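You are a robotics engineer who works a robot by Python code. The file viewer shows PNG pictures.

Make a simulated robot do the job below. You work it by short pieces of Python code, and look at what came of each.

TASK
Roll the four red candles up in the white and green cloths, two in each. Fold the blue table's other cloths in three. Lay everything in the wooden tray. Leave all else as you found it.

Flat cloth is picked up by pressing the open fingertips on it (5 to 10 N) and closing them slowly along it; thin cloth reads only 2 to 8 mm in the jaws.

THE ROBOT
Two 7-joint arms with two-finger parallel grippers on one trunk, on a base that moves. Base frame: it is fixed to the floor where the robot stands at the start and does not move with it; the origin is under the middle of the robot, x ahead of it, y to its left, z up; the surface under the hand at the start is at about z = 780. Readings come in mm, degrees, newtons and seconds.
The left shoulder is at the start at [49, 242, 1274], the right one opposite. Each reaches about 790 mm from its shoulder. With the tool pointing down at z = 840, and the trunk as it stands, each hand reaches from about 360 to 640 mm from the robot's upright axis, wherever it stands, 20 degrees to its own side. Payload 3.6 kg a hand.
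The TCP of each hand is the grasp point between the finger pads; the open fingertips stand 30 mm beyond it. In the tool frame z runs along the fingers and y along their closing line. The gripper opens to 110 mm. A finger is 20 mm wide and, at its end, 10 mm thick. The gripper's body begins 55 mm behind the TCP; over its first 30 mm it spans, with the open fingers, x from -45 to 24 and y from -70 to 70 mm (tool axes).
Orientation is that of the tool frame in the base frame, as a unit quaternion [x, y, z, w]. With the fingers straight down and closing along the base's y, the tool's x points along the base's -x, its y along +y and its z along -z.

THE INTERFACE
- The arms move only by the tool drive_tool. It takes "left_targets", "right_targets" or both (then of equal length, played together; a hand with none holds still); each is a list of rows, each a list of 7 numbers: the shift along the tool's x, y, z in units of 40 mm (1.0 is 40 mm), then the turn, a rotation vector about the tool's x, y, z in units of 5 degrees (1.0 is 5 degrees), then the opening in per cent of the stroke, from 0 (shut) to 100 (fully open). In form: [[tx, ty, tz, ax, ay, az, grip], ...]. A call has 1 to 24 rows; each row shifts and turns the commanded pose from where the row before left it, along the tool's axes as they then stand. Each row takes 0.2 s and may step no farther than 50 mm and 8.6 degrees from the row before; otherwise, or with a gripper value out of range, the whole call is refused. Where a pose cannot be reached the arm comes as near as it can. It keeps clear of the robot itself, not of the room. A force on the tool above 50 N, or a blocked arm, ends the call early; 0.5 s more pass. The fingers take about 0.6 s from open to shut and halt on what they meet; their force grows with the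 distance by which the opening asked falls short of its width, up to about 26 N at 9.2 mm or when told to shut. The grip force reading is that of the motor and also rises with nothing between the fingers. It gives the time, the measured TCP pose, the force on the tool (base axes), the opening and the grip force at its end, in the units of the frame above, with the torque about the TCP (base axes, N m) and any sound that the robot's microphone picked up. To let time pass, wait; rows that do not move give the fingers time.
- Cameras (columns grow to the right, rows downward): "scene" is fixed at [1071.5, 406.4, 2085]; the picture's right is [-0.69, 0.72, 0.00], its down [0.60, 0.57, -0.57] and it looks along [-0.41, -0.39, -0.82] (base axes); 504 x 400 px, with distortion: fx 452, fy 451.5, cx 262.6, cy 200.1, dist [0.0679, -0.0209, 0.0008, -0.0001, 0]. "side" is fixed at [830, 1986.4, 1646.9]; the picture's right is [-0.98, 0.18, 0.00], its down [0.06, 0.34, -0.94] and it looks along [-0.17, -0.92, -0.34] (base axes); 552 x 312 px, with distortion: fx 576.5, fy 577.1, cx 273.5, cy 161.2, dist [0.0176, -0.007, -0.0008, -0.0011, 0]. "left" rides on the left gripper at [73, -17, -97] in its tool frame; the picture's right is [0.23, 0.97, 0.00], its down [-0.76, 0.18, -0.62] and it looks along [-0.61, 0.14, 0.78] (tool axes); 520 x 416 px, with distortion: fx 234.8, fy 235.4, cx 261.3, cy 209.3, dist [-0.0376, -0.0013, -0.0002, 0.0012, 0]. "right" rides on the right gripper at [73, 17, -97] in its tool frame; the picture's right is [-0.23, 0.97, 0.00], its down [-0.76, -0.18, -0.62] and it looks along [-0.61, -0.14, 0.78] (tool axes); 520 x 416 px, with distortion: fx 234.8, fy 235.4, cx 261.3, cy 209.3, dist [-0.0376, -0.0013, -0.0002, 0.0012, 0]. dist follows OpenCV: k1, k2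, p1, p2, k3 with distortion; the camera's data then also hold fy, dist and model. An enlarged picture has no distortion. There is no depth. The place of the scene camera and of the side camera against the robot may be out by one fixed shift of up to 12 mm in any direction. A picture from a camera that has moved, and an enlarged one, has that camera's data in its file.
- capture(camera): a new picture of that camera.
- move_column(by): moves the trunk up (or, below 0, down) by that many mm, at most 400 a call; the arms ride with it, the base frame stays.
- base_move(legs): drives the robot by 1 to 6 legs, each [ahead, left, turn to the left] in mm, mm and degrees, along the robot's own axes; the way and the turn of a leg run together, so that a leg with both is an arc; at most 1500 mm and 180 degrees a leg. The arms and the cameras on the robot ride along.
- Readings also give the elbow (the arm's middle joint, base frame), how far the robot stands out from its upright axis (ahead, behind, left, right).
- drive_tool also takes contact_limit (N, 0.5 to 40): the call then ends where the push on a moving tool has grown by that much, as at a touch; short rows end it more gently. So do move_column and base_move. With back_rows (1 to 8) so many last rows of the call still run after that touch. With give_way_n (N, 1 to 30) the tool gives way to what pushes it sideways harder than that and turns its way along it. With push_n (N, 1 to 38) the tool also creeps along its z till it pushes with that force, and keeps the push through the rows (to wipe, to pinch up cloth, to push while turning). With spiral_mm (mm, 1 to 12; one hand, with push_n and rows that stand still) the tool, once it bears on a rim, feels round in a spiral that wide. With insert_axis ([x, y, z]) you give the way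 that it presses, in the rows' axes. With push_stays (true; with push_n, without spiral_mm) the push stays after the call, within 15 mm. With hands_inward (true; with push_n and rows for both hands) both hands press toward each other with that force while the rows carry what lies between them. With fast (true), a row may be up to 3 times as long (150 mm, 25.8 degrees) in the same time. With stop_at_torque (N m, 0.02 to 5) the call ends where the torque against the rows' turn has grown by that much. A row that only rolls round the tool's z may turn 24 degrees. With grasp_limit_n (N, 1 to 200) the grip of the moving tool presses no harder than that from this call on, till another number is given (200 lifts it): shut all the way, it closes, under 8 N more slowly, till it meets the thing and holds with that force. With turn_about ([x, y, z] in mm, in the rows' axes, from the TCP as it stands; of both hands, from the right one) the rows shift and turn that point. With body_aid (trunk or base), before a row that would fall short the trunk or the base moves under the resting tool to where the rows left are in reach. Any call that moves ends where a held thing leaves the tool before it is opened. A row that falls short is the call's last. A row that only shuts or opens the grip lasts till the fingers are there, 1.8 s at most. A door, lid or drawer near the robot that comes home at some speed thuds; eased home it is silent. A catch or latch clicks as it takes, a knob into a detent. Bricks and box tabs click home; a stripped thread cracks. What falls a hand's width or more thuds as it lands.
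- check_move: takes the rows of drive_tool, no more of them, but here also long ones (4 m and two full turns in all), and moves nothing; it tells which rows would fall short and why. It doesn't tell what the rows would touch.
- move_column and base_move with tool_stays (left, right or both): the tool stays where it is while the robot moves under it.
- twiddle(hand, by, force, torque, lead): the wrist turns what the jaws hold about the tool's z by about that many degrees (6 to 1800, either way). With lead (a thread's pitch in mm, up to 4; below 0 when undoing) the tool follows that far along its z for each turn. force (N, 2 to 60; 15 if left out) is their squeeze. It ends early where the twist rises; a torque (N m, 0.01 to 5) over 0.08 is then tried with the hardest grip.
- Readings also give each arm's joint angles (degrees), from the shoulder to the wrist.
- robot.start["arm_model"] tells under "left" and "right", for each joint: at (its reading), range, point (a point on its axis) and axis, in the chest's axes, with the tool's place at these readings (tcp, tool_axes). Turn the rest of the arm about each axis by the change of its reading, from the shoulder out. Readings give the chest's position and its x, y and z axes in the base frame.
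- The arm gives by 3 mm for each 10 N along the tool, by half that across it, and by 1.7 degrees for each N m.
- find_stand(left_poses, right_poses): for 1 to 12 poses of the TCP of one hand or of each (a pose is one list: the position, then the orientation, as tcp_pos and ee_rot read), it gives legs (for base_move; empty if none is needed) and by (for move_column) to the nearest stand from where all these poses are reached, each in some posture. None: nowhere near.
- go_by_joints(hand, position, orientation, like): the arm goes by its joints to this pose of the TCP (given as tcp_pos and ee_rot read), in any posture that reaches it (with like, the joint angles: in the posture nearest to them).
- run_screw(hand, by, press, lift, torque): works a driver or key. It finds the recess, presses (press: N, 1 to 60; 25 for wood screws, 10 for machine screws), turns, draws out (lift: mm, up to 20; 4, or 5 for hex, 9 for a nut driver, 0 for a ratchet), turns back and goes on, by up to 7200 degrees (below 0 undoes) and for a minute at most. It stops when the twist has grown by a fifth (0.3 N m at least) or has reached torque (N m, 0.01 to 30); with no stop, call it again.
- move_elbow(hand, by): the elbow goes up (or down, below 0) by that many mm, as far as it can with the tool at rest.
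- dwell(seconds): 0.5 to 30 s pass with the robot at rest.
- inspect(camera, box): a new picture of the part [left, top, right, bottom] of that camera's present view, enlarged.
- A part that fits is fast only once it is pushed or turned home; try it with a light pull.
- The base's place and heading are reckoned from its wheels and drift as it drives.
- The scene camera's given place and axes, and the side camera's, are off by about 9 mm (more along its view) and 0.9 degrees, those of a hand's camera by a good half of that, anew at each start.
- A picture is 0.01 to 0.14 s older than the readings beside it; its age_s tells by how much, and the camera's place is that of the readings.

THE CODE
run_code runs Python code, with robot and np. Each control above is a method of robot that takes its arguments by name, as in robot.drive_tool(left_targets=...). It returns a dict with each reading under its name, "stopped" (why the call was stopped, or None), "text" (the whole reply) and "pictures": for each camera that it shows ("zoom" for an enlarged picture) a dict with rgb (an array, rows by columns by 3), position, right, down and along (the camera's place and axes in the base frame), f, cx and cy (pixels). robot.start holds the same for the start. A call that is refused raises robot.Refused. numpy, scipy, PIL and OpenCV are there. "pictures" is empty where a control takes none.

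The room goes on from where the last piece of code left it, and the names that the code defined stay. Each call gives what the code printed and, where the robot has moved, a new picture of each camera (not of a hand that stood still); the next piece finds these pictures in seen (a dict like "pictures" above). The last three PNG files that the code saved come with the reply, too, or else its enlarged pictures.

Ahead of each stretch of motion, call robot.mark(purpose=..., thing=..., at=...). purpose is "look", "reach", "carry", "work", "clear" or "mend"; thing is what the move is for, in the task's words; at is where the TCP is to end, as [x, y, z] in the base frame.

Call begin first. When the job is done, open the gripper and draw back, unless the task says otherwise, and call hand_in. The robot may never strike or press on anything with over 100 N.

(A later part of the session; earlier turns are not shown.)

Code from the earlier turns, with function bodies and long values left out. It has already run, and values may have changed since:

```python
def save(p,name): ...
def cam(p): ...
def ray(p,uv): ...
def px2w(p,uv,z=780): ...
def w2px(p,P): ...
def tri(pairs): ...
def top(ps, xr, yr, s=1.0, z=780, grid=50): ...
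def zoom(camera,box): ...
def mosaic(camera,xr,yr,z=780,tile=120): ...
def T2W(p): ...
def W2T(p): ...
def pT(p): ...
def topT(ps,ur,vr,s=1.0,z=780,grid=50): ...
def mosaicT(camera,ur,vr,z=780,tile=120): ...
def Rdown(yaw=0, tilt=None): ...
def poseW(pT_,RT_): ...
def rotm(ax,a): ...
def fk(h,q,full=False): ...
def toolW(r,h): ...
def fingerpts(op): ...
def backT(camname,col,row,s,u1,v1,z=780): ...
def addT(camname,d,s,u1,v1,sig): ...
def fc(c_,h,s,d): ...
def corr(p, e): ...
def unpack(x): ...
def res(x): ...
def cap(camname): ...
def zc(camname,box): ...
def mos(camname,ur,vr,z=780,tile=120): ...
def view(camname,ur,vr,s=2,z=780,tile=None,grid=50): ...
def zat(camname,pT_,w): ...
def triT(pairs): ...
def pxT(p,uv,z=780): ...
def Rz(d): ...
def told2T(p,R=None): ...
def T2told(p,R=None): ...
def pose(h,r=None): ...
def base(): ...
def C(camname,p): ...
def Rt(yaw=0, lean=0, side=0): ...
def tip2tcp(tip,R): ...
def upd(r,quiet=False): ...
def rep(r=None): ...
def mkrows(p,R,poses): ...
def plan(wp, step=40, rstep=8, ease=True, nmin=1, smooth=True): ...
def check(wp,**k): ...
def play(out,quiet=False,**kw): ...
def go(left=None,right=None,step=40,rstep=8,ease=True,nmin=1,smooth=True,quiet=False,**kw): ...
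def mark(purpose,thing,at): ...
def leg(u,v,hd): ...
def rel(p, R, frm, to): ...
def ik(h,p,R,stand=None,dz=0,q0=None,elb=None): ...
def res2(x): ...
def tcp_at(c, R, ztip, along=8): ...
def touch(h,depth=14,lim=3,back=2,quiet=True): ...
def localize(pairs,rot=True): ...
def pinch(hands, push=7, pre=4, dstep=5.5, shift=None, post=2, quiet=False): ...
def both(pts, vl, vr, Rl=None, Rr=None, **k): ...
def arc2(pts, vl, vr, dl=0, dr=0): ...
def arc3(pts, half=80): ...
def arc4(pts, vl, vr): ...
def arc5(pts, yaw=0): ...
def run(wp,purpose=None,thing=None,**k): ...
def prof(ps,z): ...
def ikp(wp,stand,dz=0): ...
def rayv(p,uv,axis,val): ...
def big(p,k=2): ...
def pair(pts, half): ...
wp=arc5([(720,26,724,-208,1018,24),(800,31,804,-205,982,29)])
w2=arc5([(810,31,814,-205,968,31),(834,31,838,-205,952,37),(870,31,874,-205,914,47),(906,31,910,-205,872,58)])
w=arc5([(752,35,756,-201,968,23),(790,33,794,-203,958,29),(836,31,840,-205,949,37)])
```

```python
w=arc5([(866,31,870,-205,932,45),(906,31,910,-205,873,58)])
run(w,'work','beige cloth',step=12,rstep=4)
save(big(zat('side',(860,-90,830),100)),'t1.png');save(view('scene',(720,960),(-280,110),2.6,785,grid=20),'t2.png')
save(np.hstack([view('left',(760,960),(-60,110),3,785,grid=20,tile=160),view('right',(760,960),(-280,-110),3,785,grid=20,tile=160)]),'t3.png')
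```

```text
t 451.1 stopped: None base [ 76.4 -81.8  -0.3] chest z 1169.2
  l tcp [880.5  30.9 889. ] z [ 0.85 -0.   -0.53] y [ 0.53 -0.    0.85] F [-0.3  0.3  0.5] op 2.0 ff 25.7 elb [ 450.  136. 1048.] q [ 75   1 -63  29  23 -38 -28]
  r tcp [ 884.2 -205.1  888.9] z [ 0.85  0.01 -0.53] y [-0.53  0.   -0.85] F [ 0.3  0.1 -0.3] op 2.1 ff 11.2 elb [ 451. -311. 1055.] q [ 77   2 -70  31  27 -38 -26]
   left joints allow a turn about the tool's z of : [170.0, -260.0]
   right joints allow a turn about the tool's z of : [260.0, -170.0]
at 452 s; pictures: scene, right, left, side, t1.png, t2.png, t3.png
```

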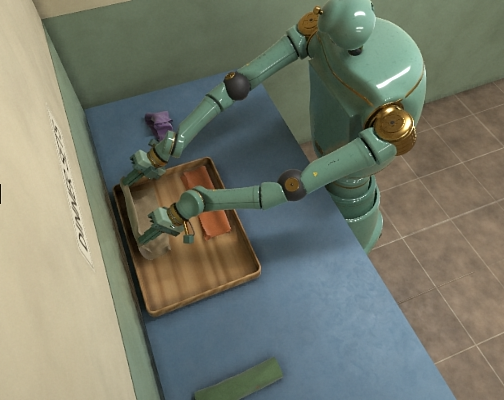

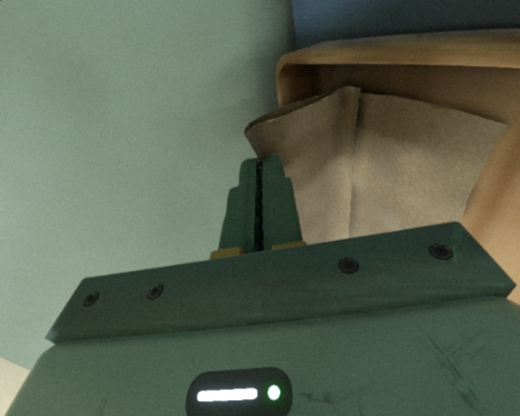

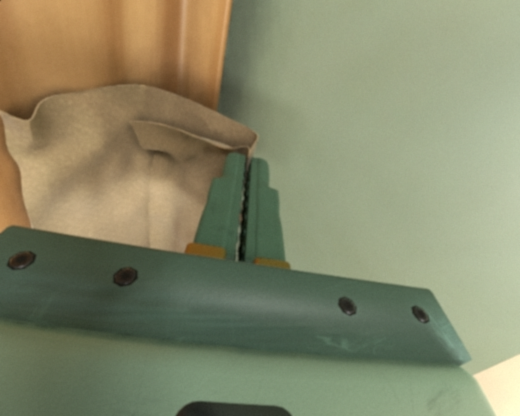

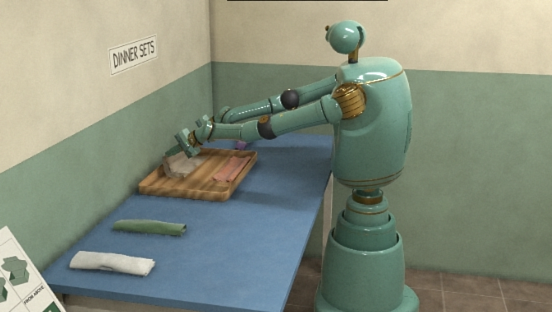

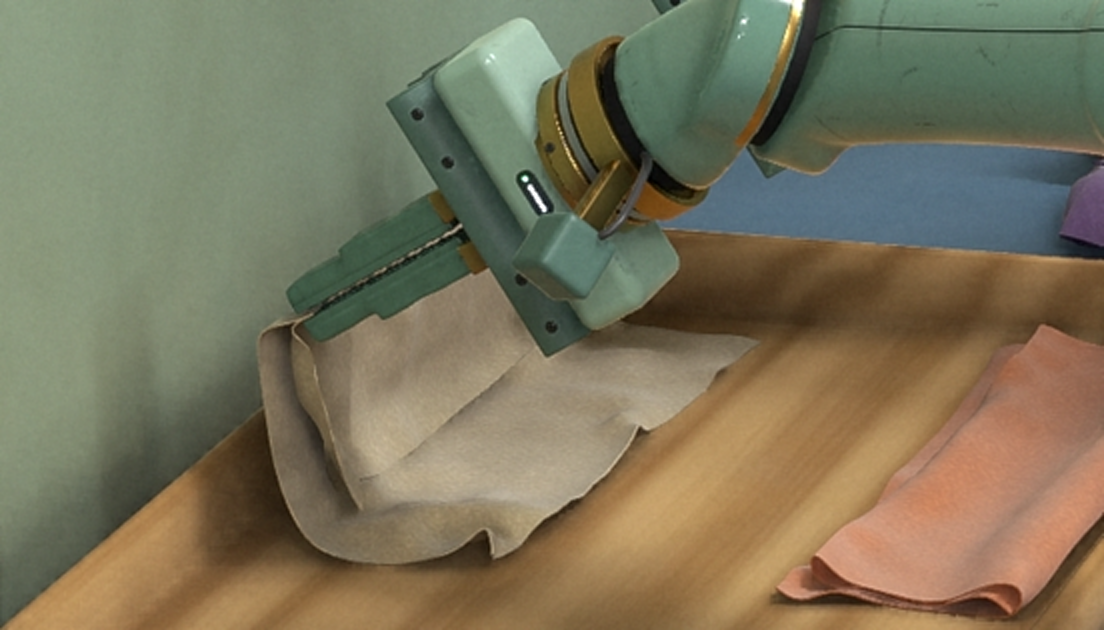

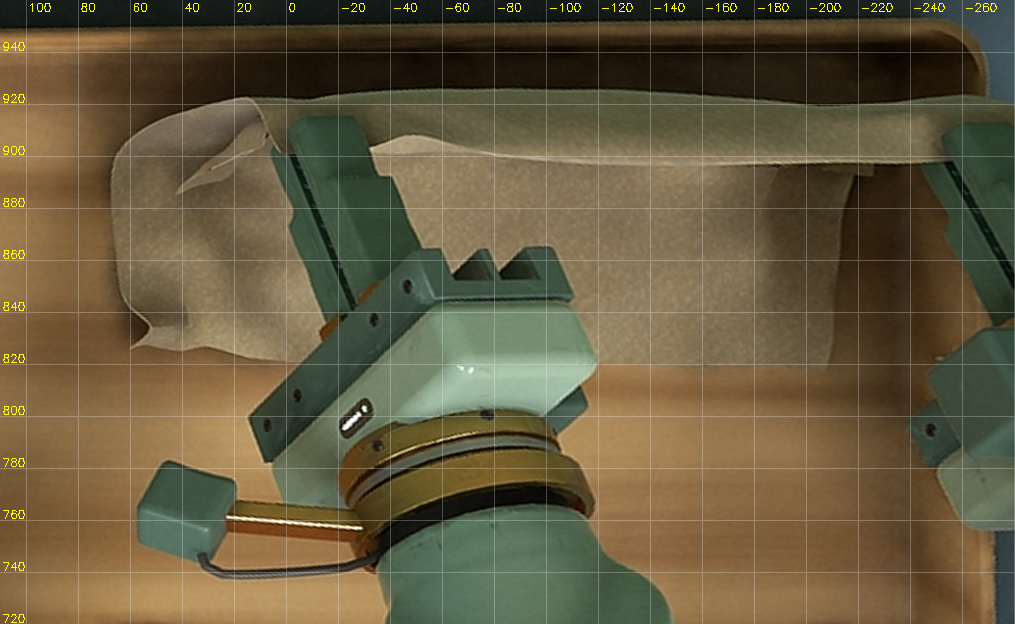

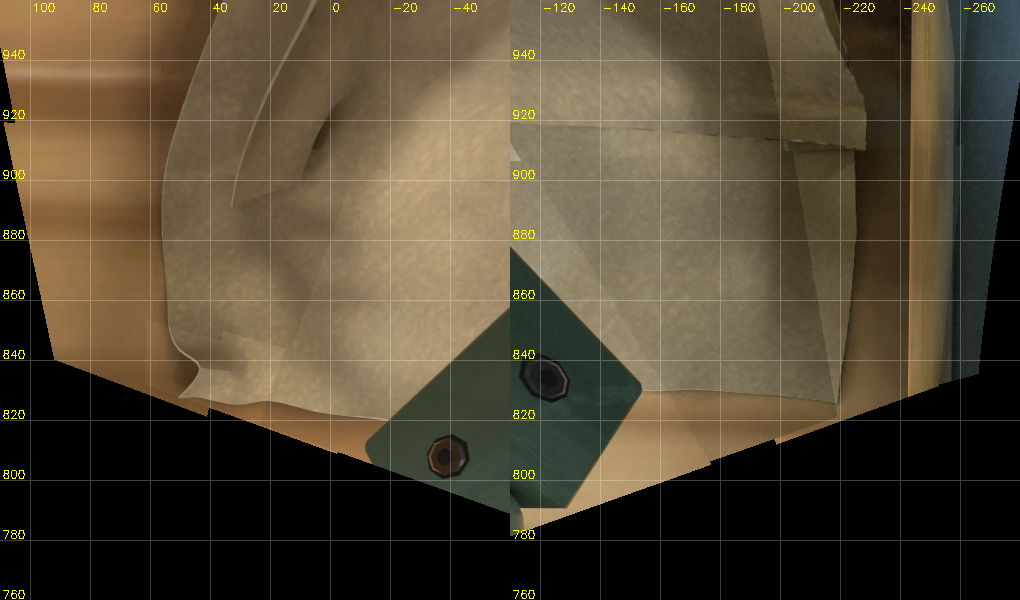

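```python
w=arc5([(888,31,892,-205,863,54),(860,31,864,-205,833,47),(827,31,831,-205,796,40)])
run(w,'work','beige cloth',step=10,rstep=4)
save(big(zat('side',(860,-90,810),100)),'t1.png');save(view('scene',(720,960),(-280,110),2.6,788,grid=20),'t2.png')
save(np.hstack([view('left',(760,960),(-60,110),3,788,grid=20,tile=160),view('right',(760,960),(-280,-110),3,788,grid=20,tile=160)]),'t3.png')
```

```text
t 454.3 stopped: None base [ 76.4 -81.8  -0.3] chest z 1169.1
  l tcp [808.   30.3 818.5] z [ 0.64  0.   -0.77] y [0.77 0.01 0.64] F [-0.   0.1  0.2] op 1.9 ff 26.1 elb [ 430.  173. 1006.] q [ 66   7 -59  47  39 -61 -30]
  r tcp [ 812.2 -205.1  819. ] z [ 0.64 -0.   -0.77] y [-0.77 -0.   -0.64] F [-0.1  0.1 -0.2] op 2.0 ff 10.5 elb [ 433. -346. 1018.] q [ 69   9 -65  48  44 -61 -28]
   left joints allow a turn about the tool's z of : [160.0, -250.0]
   right joints allow a turn about the tool's z of : [240.0, -160.0]
at 454 s; pictures: scene, right, left, side, t1.png, t2.png, t3.png
```

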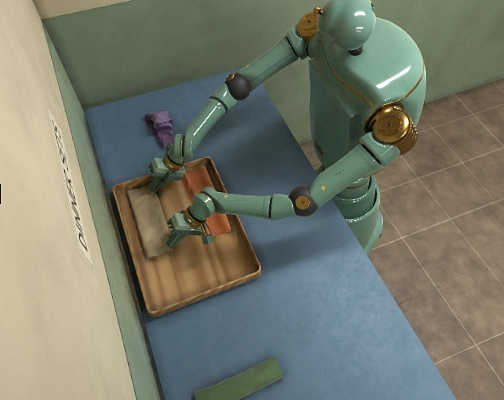

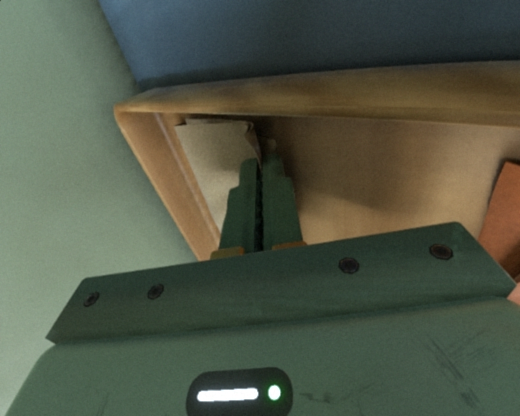

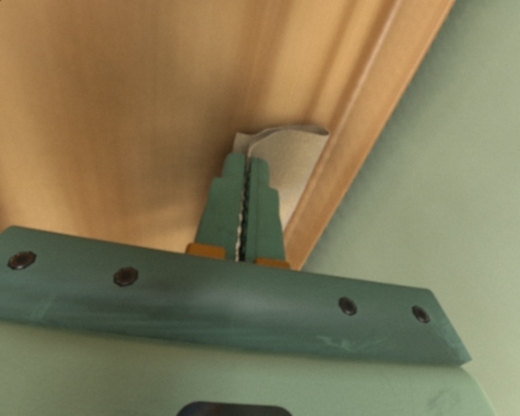

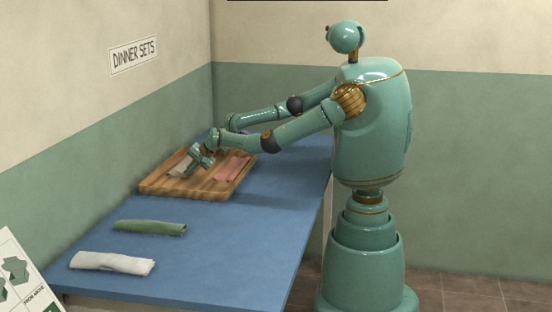

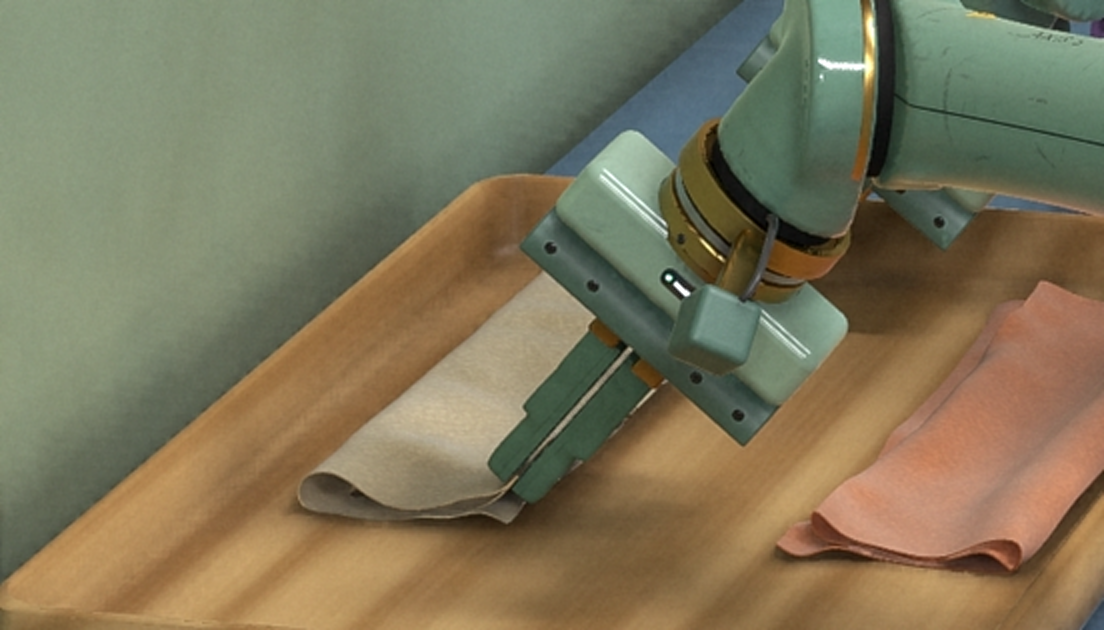

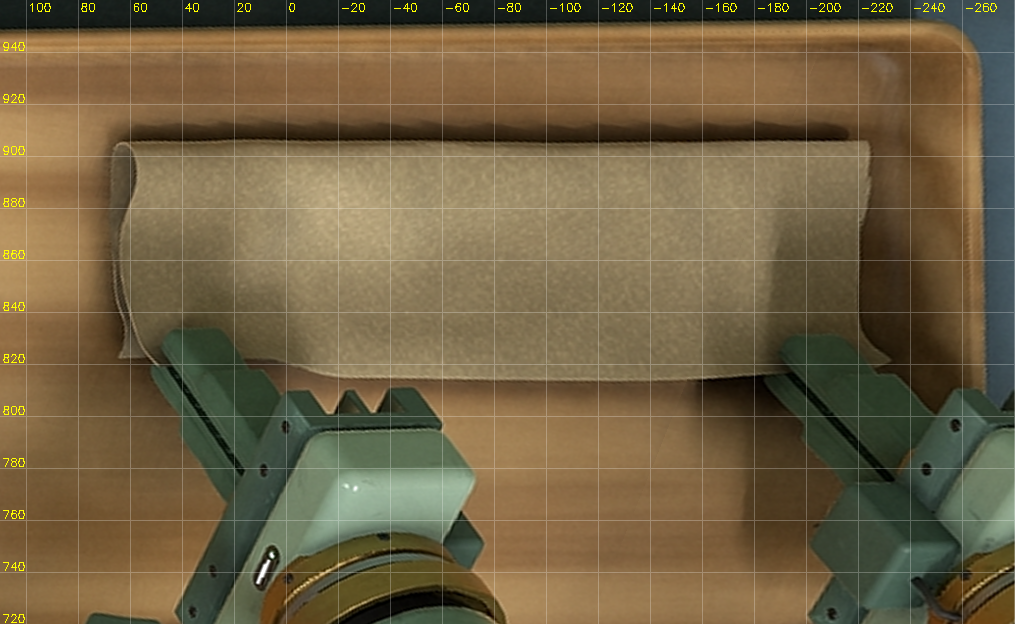

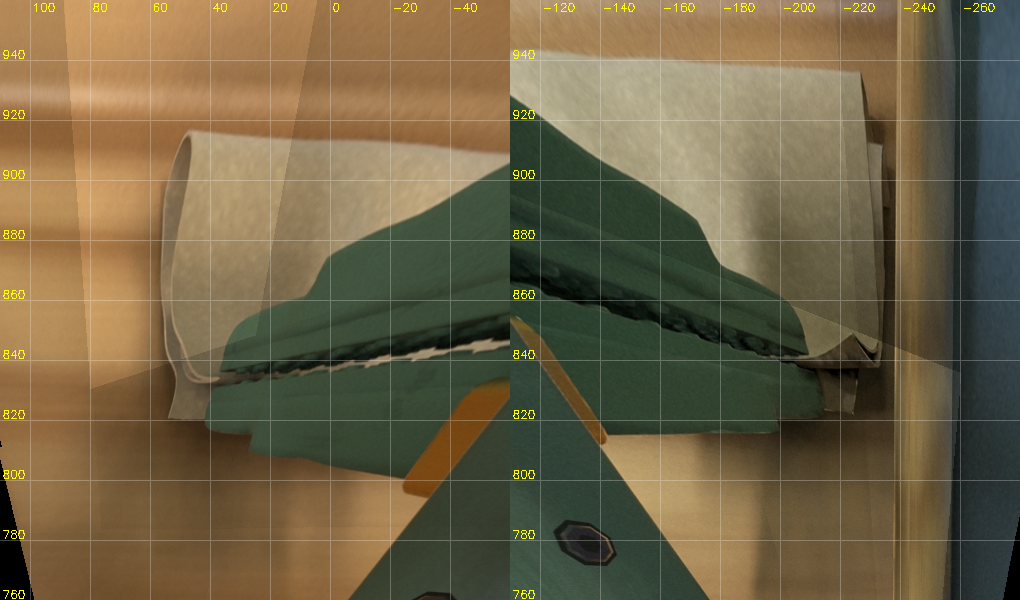

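```python
mark('clear','beige cloth',(735,-205,905))
play(plan(arc5([(826,31,830,-205,799,40,15)]),nmin=3,ease=False),quiet=True)
w=arc5([(803,31,807,-205,818,40,18),(745,31,749,-205,885,30,30)])
run(w,step=20,rstep=4)
save(big(zat('side',(800,-90,810),110)),'t1.png');save(view('scene',(720,960),(-280,110),2.6,788,grid=20),'t2.png')
save(big(zat('scene',(715,-455,800),66)),'t3.png')
```

```text
t 457.3 stopped: None base [ 76.4 -81.8  -0.3] chest z 1170.2
  l tcp [730.3  31.4 911.5] z [ 0.5   0.   -0.86] y [ 0.86 -0.    0.5 ] F [0.  0.4 0.1] op 28.9 ff 0.1 elb [ 421.  229. 1008.] q [  64   17  -52   81   62 -102  -13]
  r tcp [ 733.6 -206.3  910.5] z [ 0.5   0.   -0.86] y [-0.86 -0.   -0.5 ] F [ 0.1  0.2 -0.7] op 28.4 ff 0.0 elb [ 426. -409. 1030.] q [ 70  20 -60  81  66 -99 -11]
   left joints allow a turn about the tool's z of : [170.0, -230.0]
   right joints allow a turn about the tool's z of : [220.0, -170.0]
at 457 s; pictures: scene, right, left, side, t1.png, t2.png, t3.png
```

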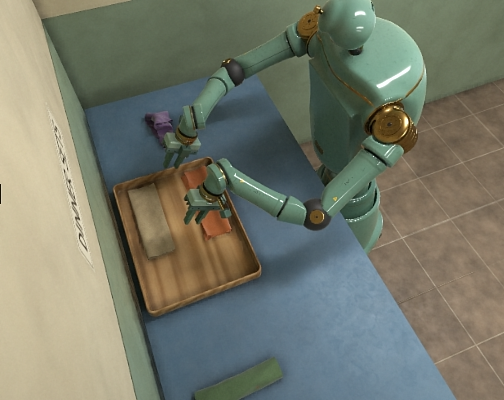

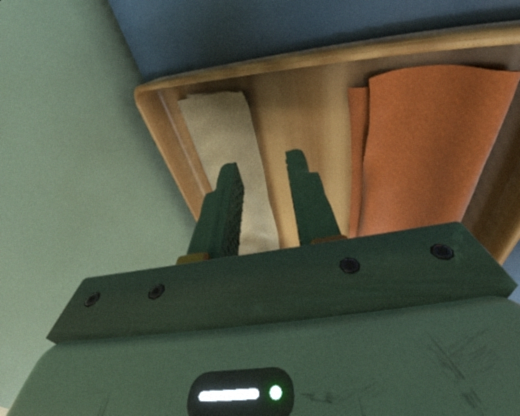

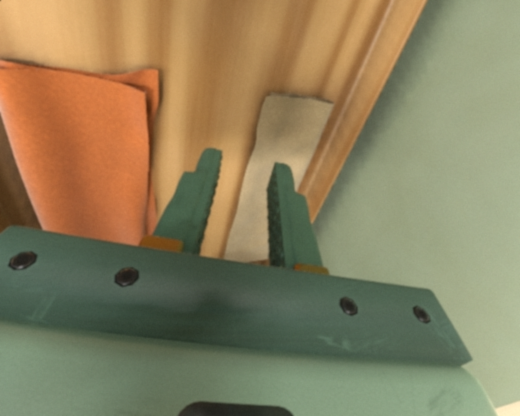

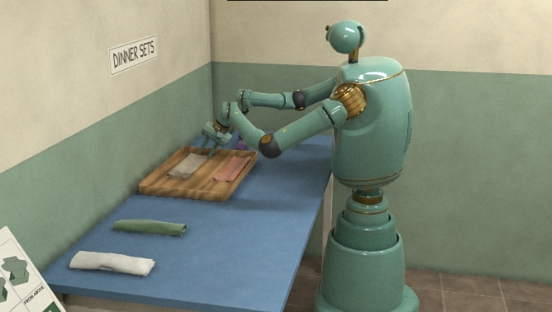

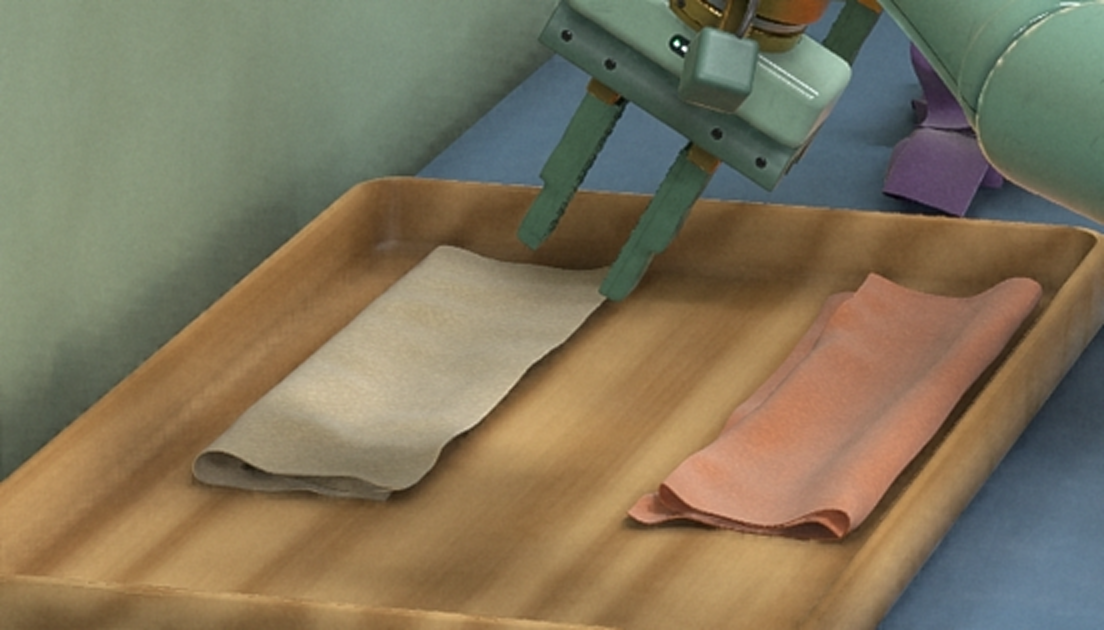

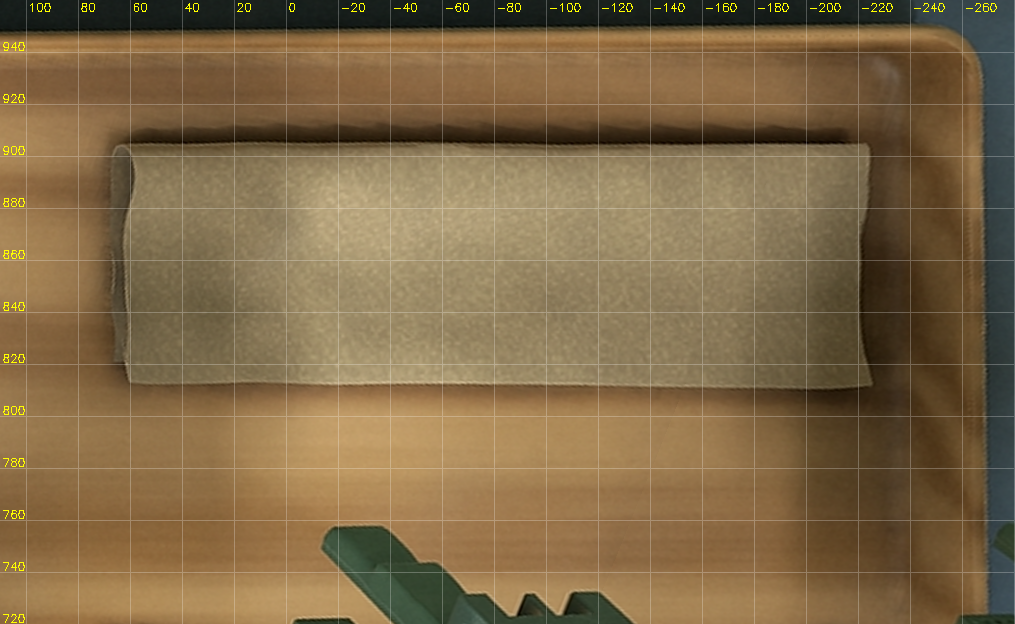

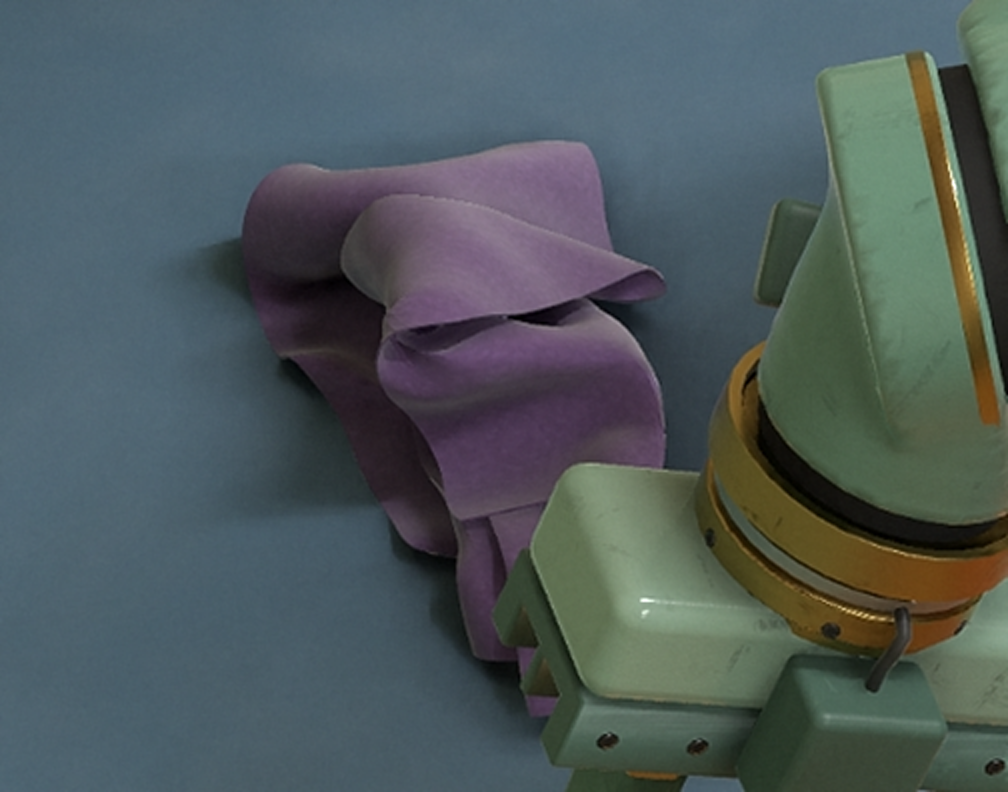

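```python
mark('reach','purple cloth',(715,-370,910))
upd(robot.base_move(legs=[leg(62,-245,0)]),True)
VA=[zc('right',(130,0,390,200)),zc('left',(130,100,390,300))]
pr=cap('right');pl=cap('left')
save(topT([pl],(560,860),(-620,-200),2.2,790,20),'t1.png');save(topT([pr],(560,860),(-620,-200),2.2,790,20),'t2.png');rep()
```

```text
t 459.1 stopped: None base [  67.1 -245.4   -0. ] chest z 1170.3
  l tcp [ 716.  -132.2  911.4] z [ 0.5   0.01 -0.86] y [0.86 0.   0.5 ] F [-0.   0.3  0. ] op 28.9 ff 0.1 elb [ 406.   64. 1008.] q [  64   17  -52   81   62 -102  -13]
  r tcp [ 720.3 -369.6  910.8] z [ 0.5   0.   -0.86] y [-0.86 -0.01 -0.5 ] F [ 0.4 -0.1 -0.4] op 28.4 ff 0.2 elb [ 414. -572. 1030.] q [ 70  20 -60  81  66 -99 -11]
at 459 s; pictures: scene, right, left, side, t1.png, t2.png
```

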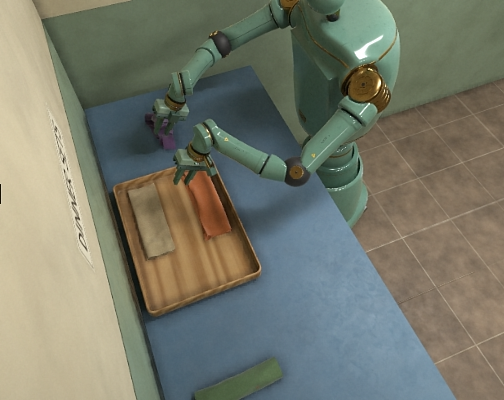

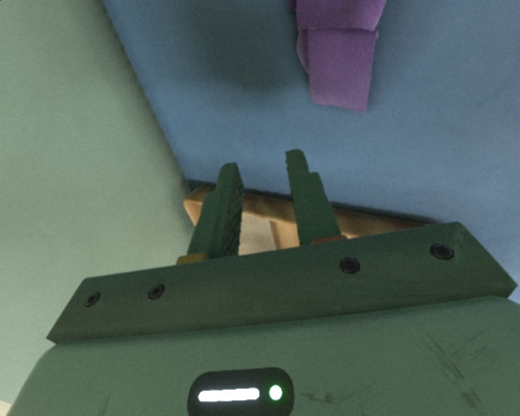

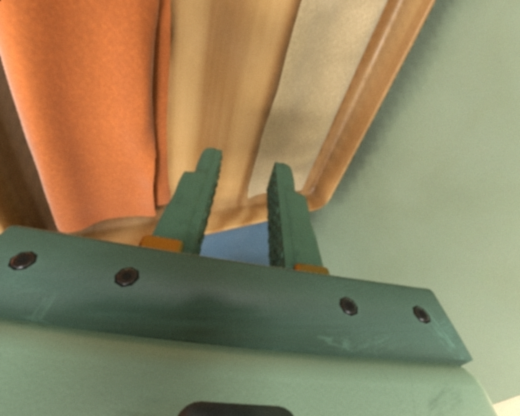

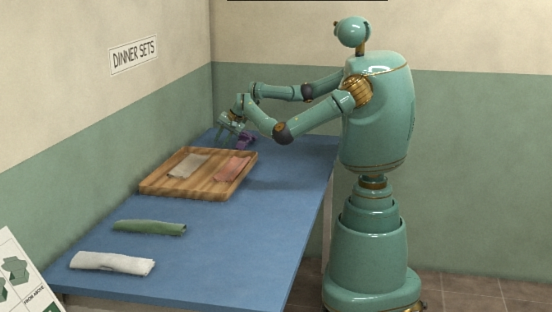

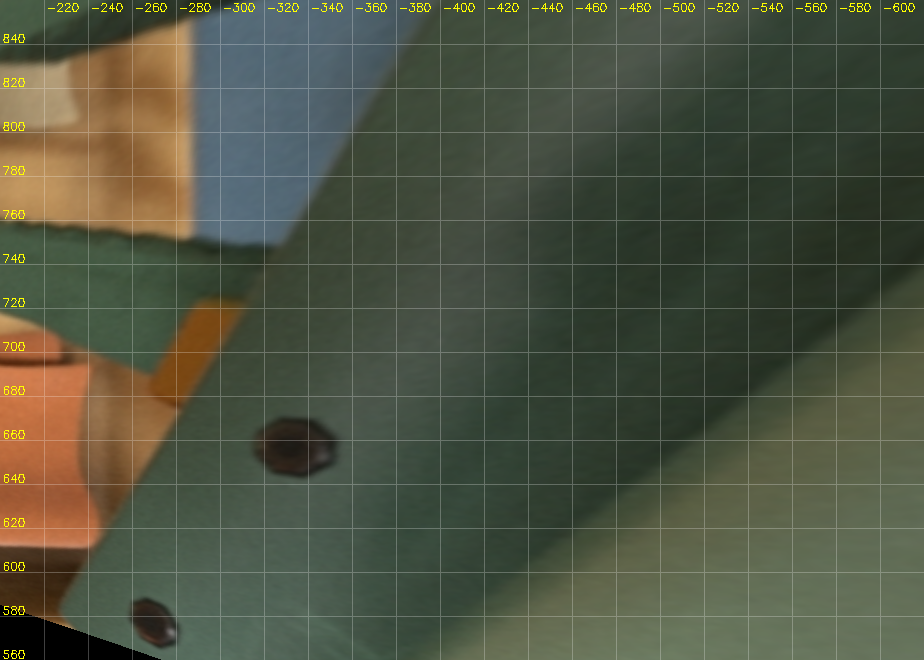

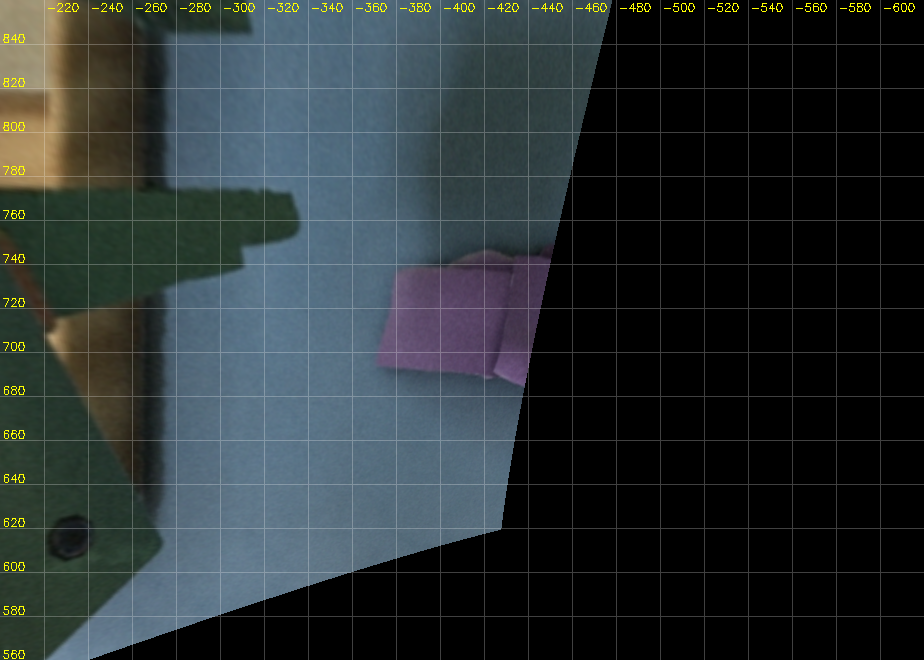

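```python
run({'right':[(np.array([665,-440,880.]),Rt(0,25),33)]},'reach','purple cloth',step=30)
pr=cap('right');q=w2px(pr,T2W([705,-455,805]));print(q)
q=np.ravel(q)
Q1=zc('right',(int(q[0]-150),int(q[1]-90),int(q[0]+10),int(q[1]+38)));Q2=zc('right',(int(q[0]-10),int(q[1]-90),int(q[0]+150),int(q[1]+38)))
save(big(Q1),'t1.png');save(big(Q2),'t2.png')
```

```text
t 462.1 stopped: None base [  67.1 -245.4   -0. ] chest z 1170.3
  l tcp [ 716.  -131.7  911.3] z [ 0.5   0.01 -0.86] y [0.86 0.   0.5 ] F [-0.1  0.2  0.1] op 28.9 ff 0.1 elb [ 406.   64. 1008.] q [  64   17  -52   81   62 -102  -13]
  r tcp [ 664.6 -439.3  879.7] z [ 0.43 -0.   -0.9 ] y [ 0.  1. -0.] F [ 0.5  0.1 -0.4] op 31.4 ff 0.0 elb [ 356. -610.  970.] q [  52   26  -41   96   68 -112   76]
   right joints allow a turn about the tool's z of : [140.0, -250.0]
[[246.87 146.2 ]]
at 462 s; pictures: scene, right, side, t1.png, t2.png
```

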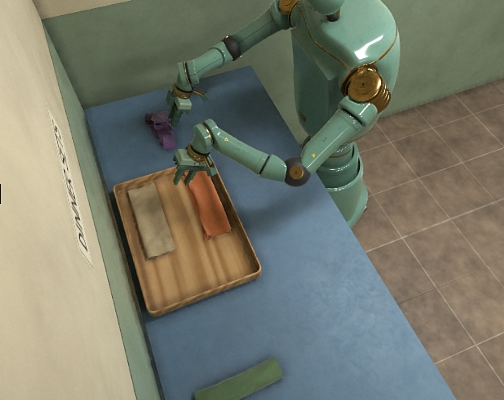

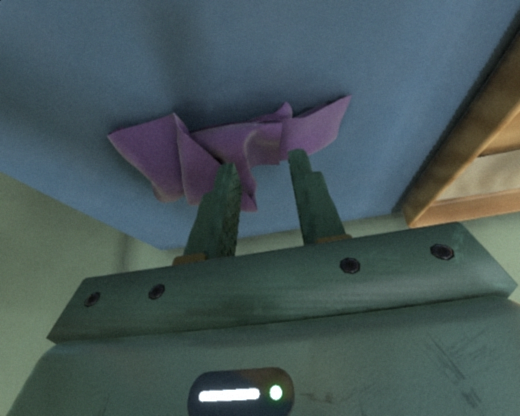

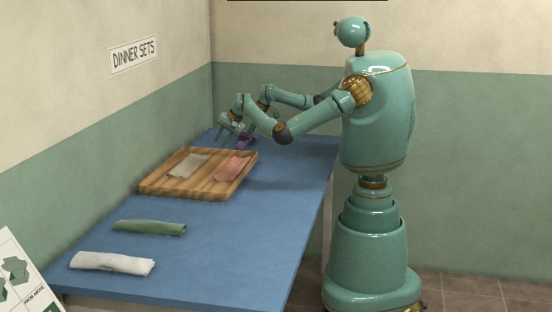

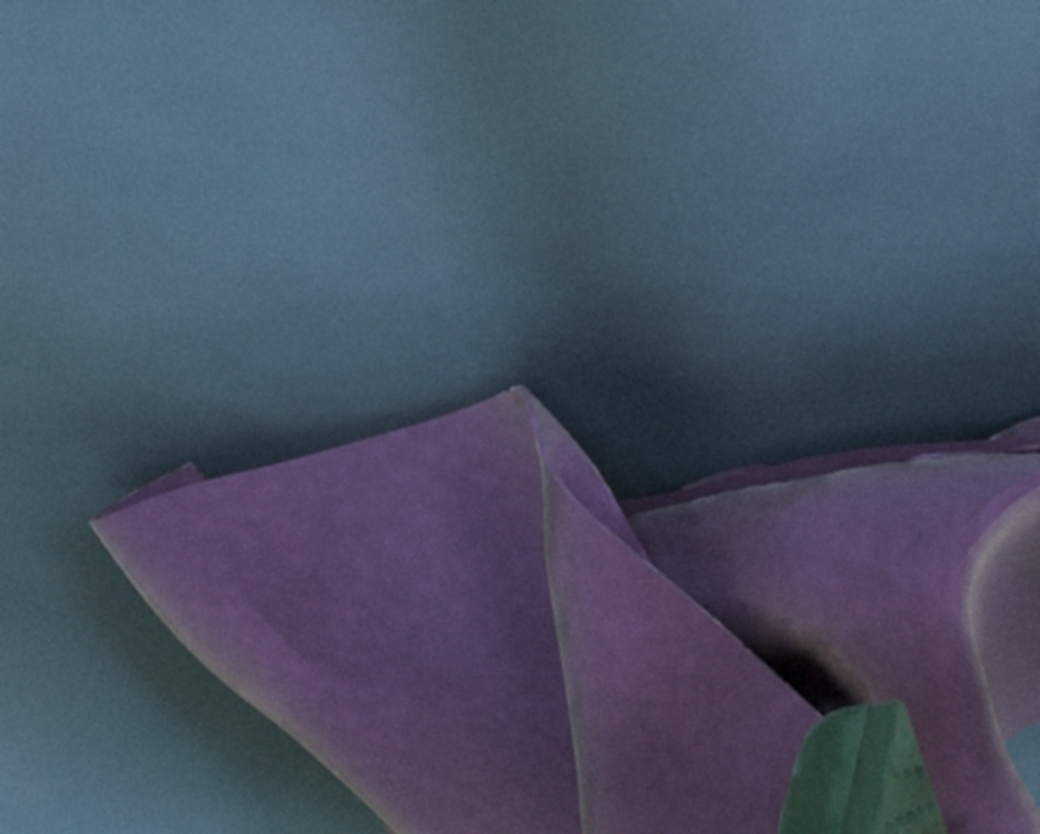

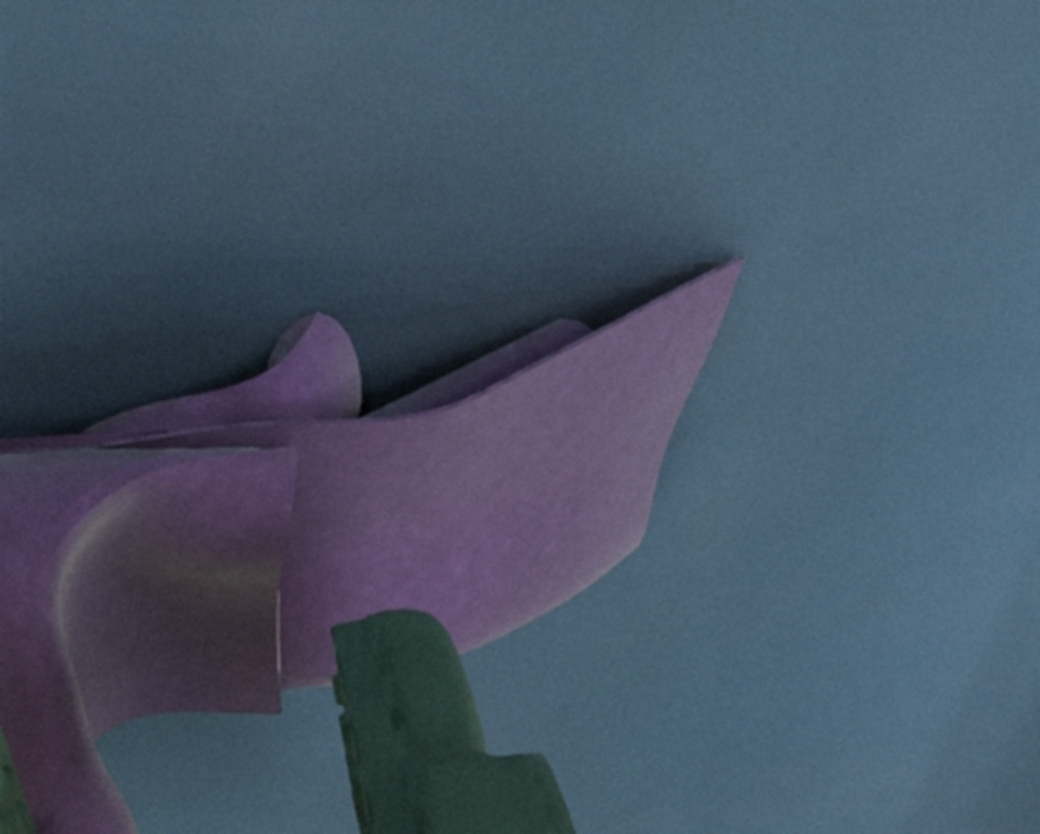

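```python
V0=VA[0];save(big(V0),'t1.png')
T1=zat('scene',(710,-390,790),44);save(big(T1),'t2.png')
for n,uv in dict(C1=(743,258),fold=(643,541),low=(565,319),lump=(318,313),C2=(296,448)).items():
    print(n,[np.round(np.ravel(pxT(Q2,(uv[0]/2,uv[1]/2),z)),1).tolist() for z in (782,792,802)])
```

```text
C1 [[697.5, -364.3, 782.0], [688.6, -368.1, 792.0], [679.7, -371.8, 802.0]]
fold [[746.1, -373.1, 782.0], [734.1, -376.3, 792.0], [722.2, -379.4, 802.0]]
low [[700.3, -386.2, 782.0], [691.2, -388.6, 792.0], [682.2, -390.9, 802.0]]
lump [[690.2, -417.3, 782.0], [681.7, -417.6, 792.0], [673.3, -418.0, 802.0]]
C2 [[711.3, -422.9, 782.0], [701.5, -422.9, 792.0], [691.8, -423.0, 802.0]]
at 462 s; pictures: t1.png, t2.png
```

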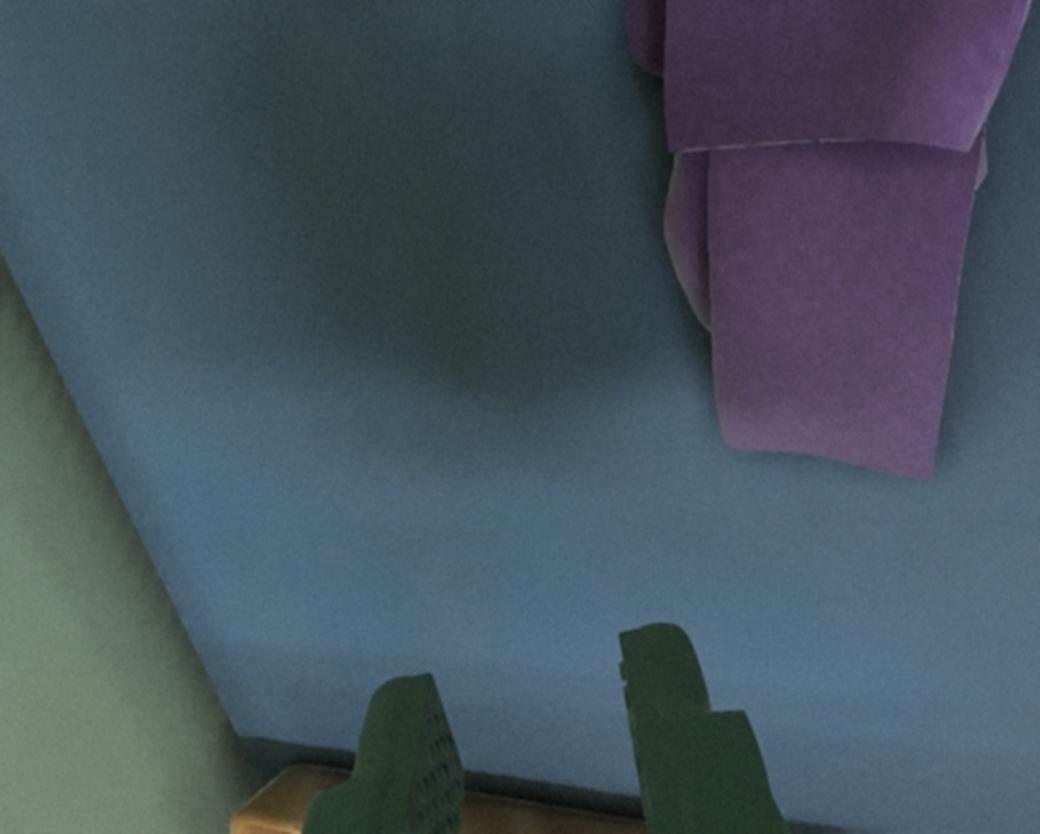

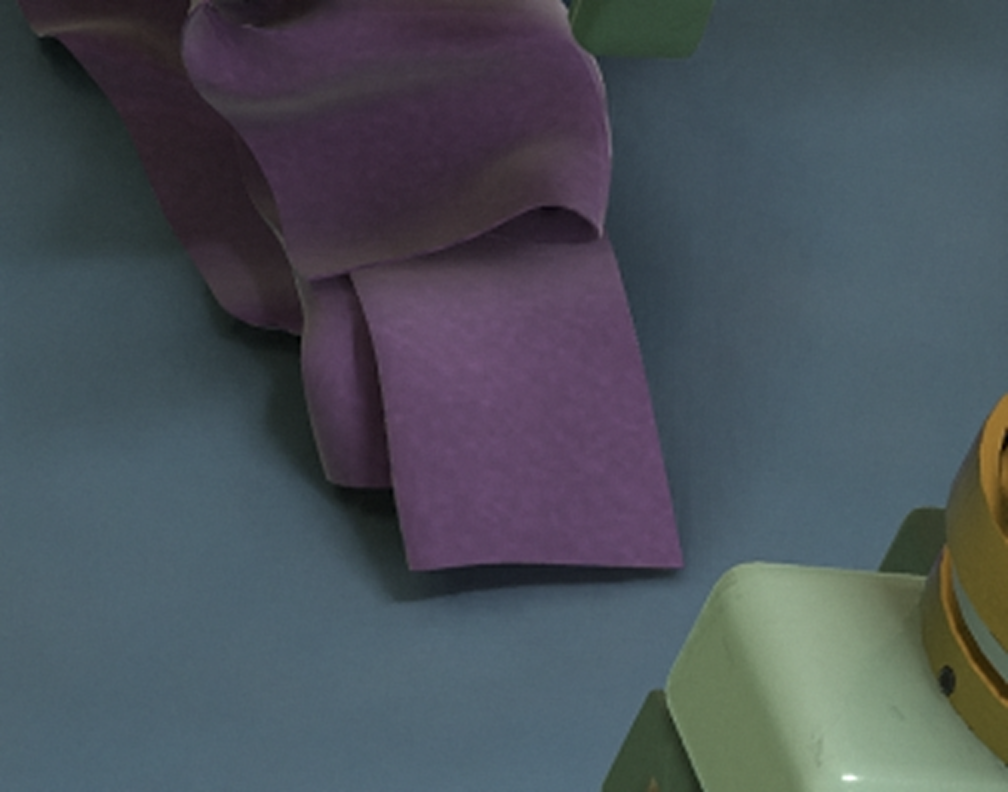

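```python
for n,(a,b,c) in dict(C1=((743,258),(933,477),(683,568)),fold=((643,541),(728,446),(409,570)),C2=((296,448),(968,151),(601,237)),Mfar=((280,713),(670,152),(305,279))).items():
    h=lambda x:(x[0]/2,x[1]/2)
    print(n,triT([(Q2,h(a)),(V0,h(b))]),triT([(Q2,h(a)),(T1,h(c))]))
```

```text
C1 (array([ 694.5, -367.1,  784.9]), [1.6, 1.6]) (array([ 696.2, -360.8,  777.6]), [4.7, 4.7])
fold (array([ 737.2, -377.2,  788.9]), [1.8, 1.8]) (array([ 738.6, -371.8,  784. ]), [4.2, 4.2])
C2 (array([ 688.4, -424.1,  805.2]), [1.2, 1.2]) (array([ 690.1, -419.8,  798.2]), [5.0, 5.0])
Mfar (array([ 736. , -433.2,  807.3]), [1.2, 1.2]) (array([ 738.7, -428.6,  800.3]), [5.6, 5.6])
at 462 s; pictures: none, as the robot has not moved
```

```python
R=Rt(-90)
wp={'right':[(np.array([680,-432,880.]),Rt(-45,10),36),(np.array([698,-434,858.]),R,36)]}
ikp(wp,None)
run(wp,'reach','purple cloth',step=24)
G1=zc('right',(190,100,330,212));save(big(G1),'t1.png')
```

```text
r [ 680. -432.  880.] [  63.   12.  -38.   69.   78. -133.  122.] 0.0 [ 406. -538. 1001.]
r [ 698. -434.  858.] [  67.    7.  -33.   50.   75. -125.  153.] 0.0 [ 421. -514. 1022.]
t 465.1 stopped: None base [  67.1 -245.4   -0. ] chest z 1170.1
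  l tcp [ 716.  -131.7  911.3] z [ 0.5   0.01 -0.86] y [0.86 0.   0.5 ] F [-0.   0.1  0.2] op 28.9 ff 0.1 elb [ 406.   64. 1007.] q [  65   17  -52   81   62 -102  -13]
  r tcp [ 698.2 -434.3  858.3] z [-0.01  0.   -1.  ] y [ 1.    0.   -0.01] F [ 0.1  0.3 -0.7] op 34.4 ff 0.2 elb [ 415. -519. 1013.] q [  65    8  -31   55   78 -129  157]
   right joints allow a turn about the tool's z of : [50.0, -330.0]
at 465 s; pictures: scene, right, side, t1.png
```

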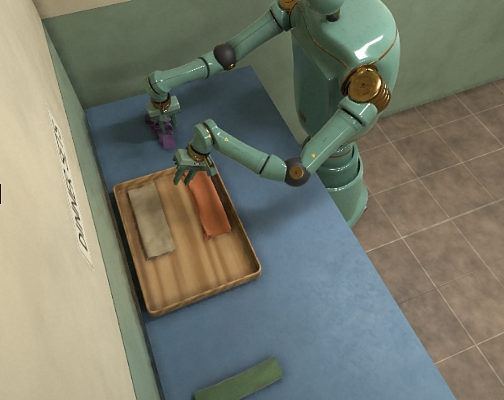

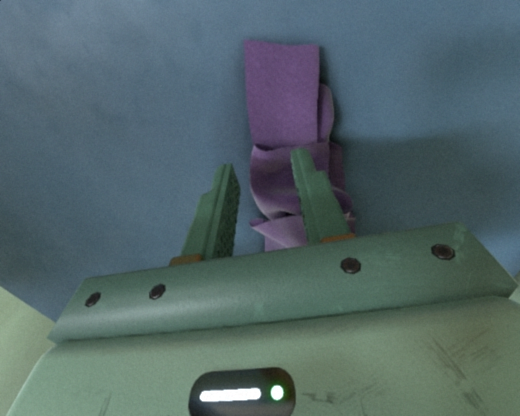

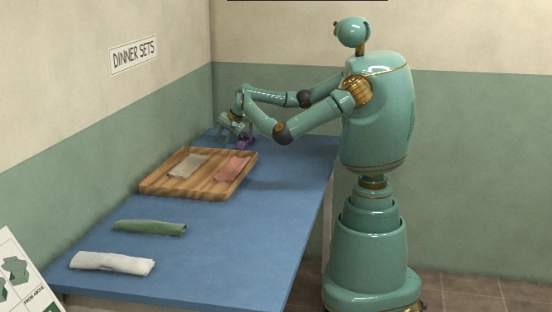

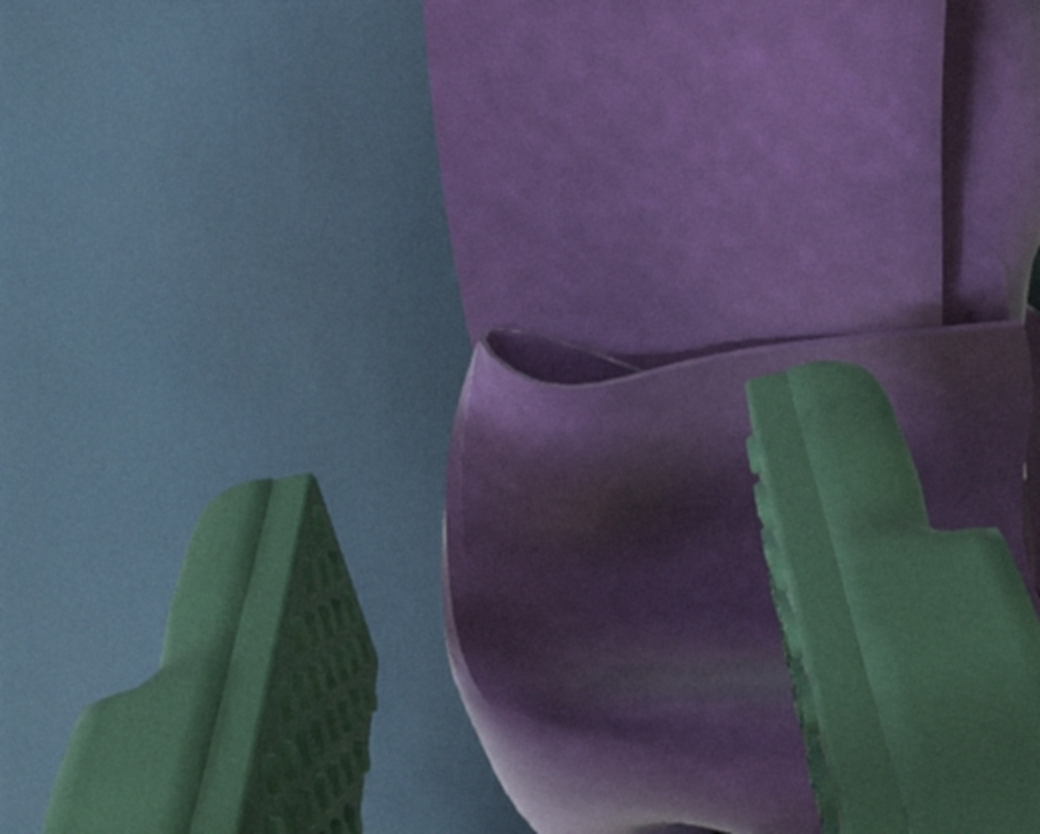

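```python
G2=zc('right',(225,20,355,124));save(big(G2),'t1.png')
save(view('right',(670,770),(-450,-340),8,785,grid=10,tile=70),'t2.png')
S2=zat('side',(715,-385,790),26);save(big(S2),'t3.png')
```

```text
at 465 s; pictures: t1.png, t2.png, t3.png
```

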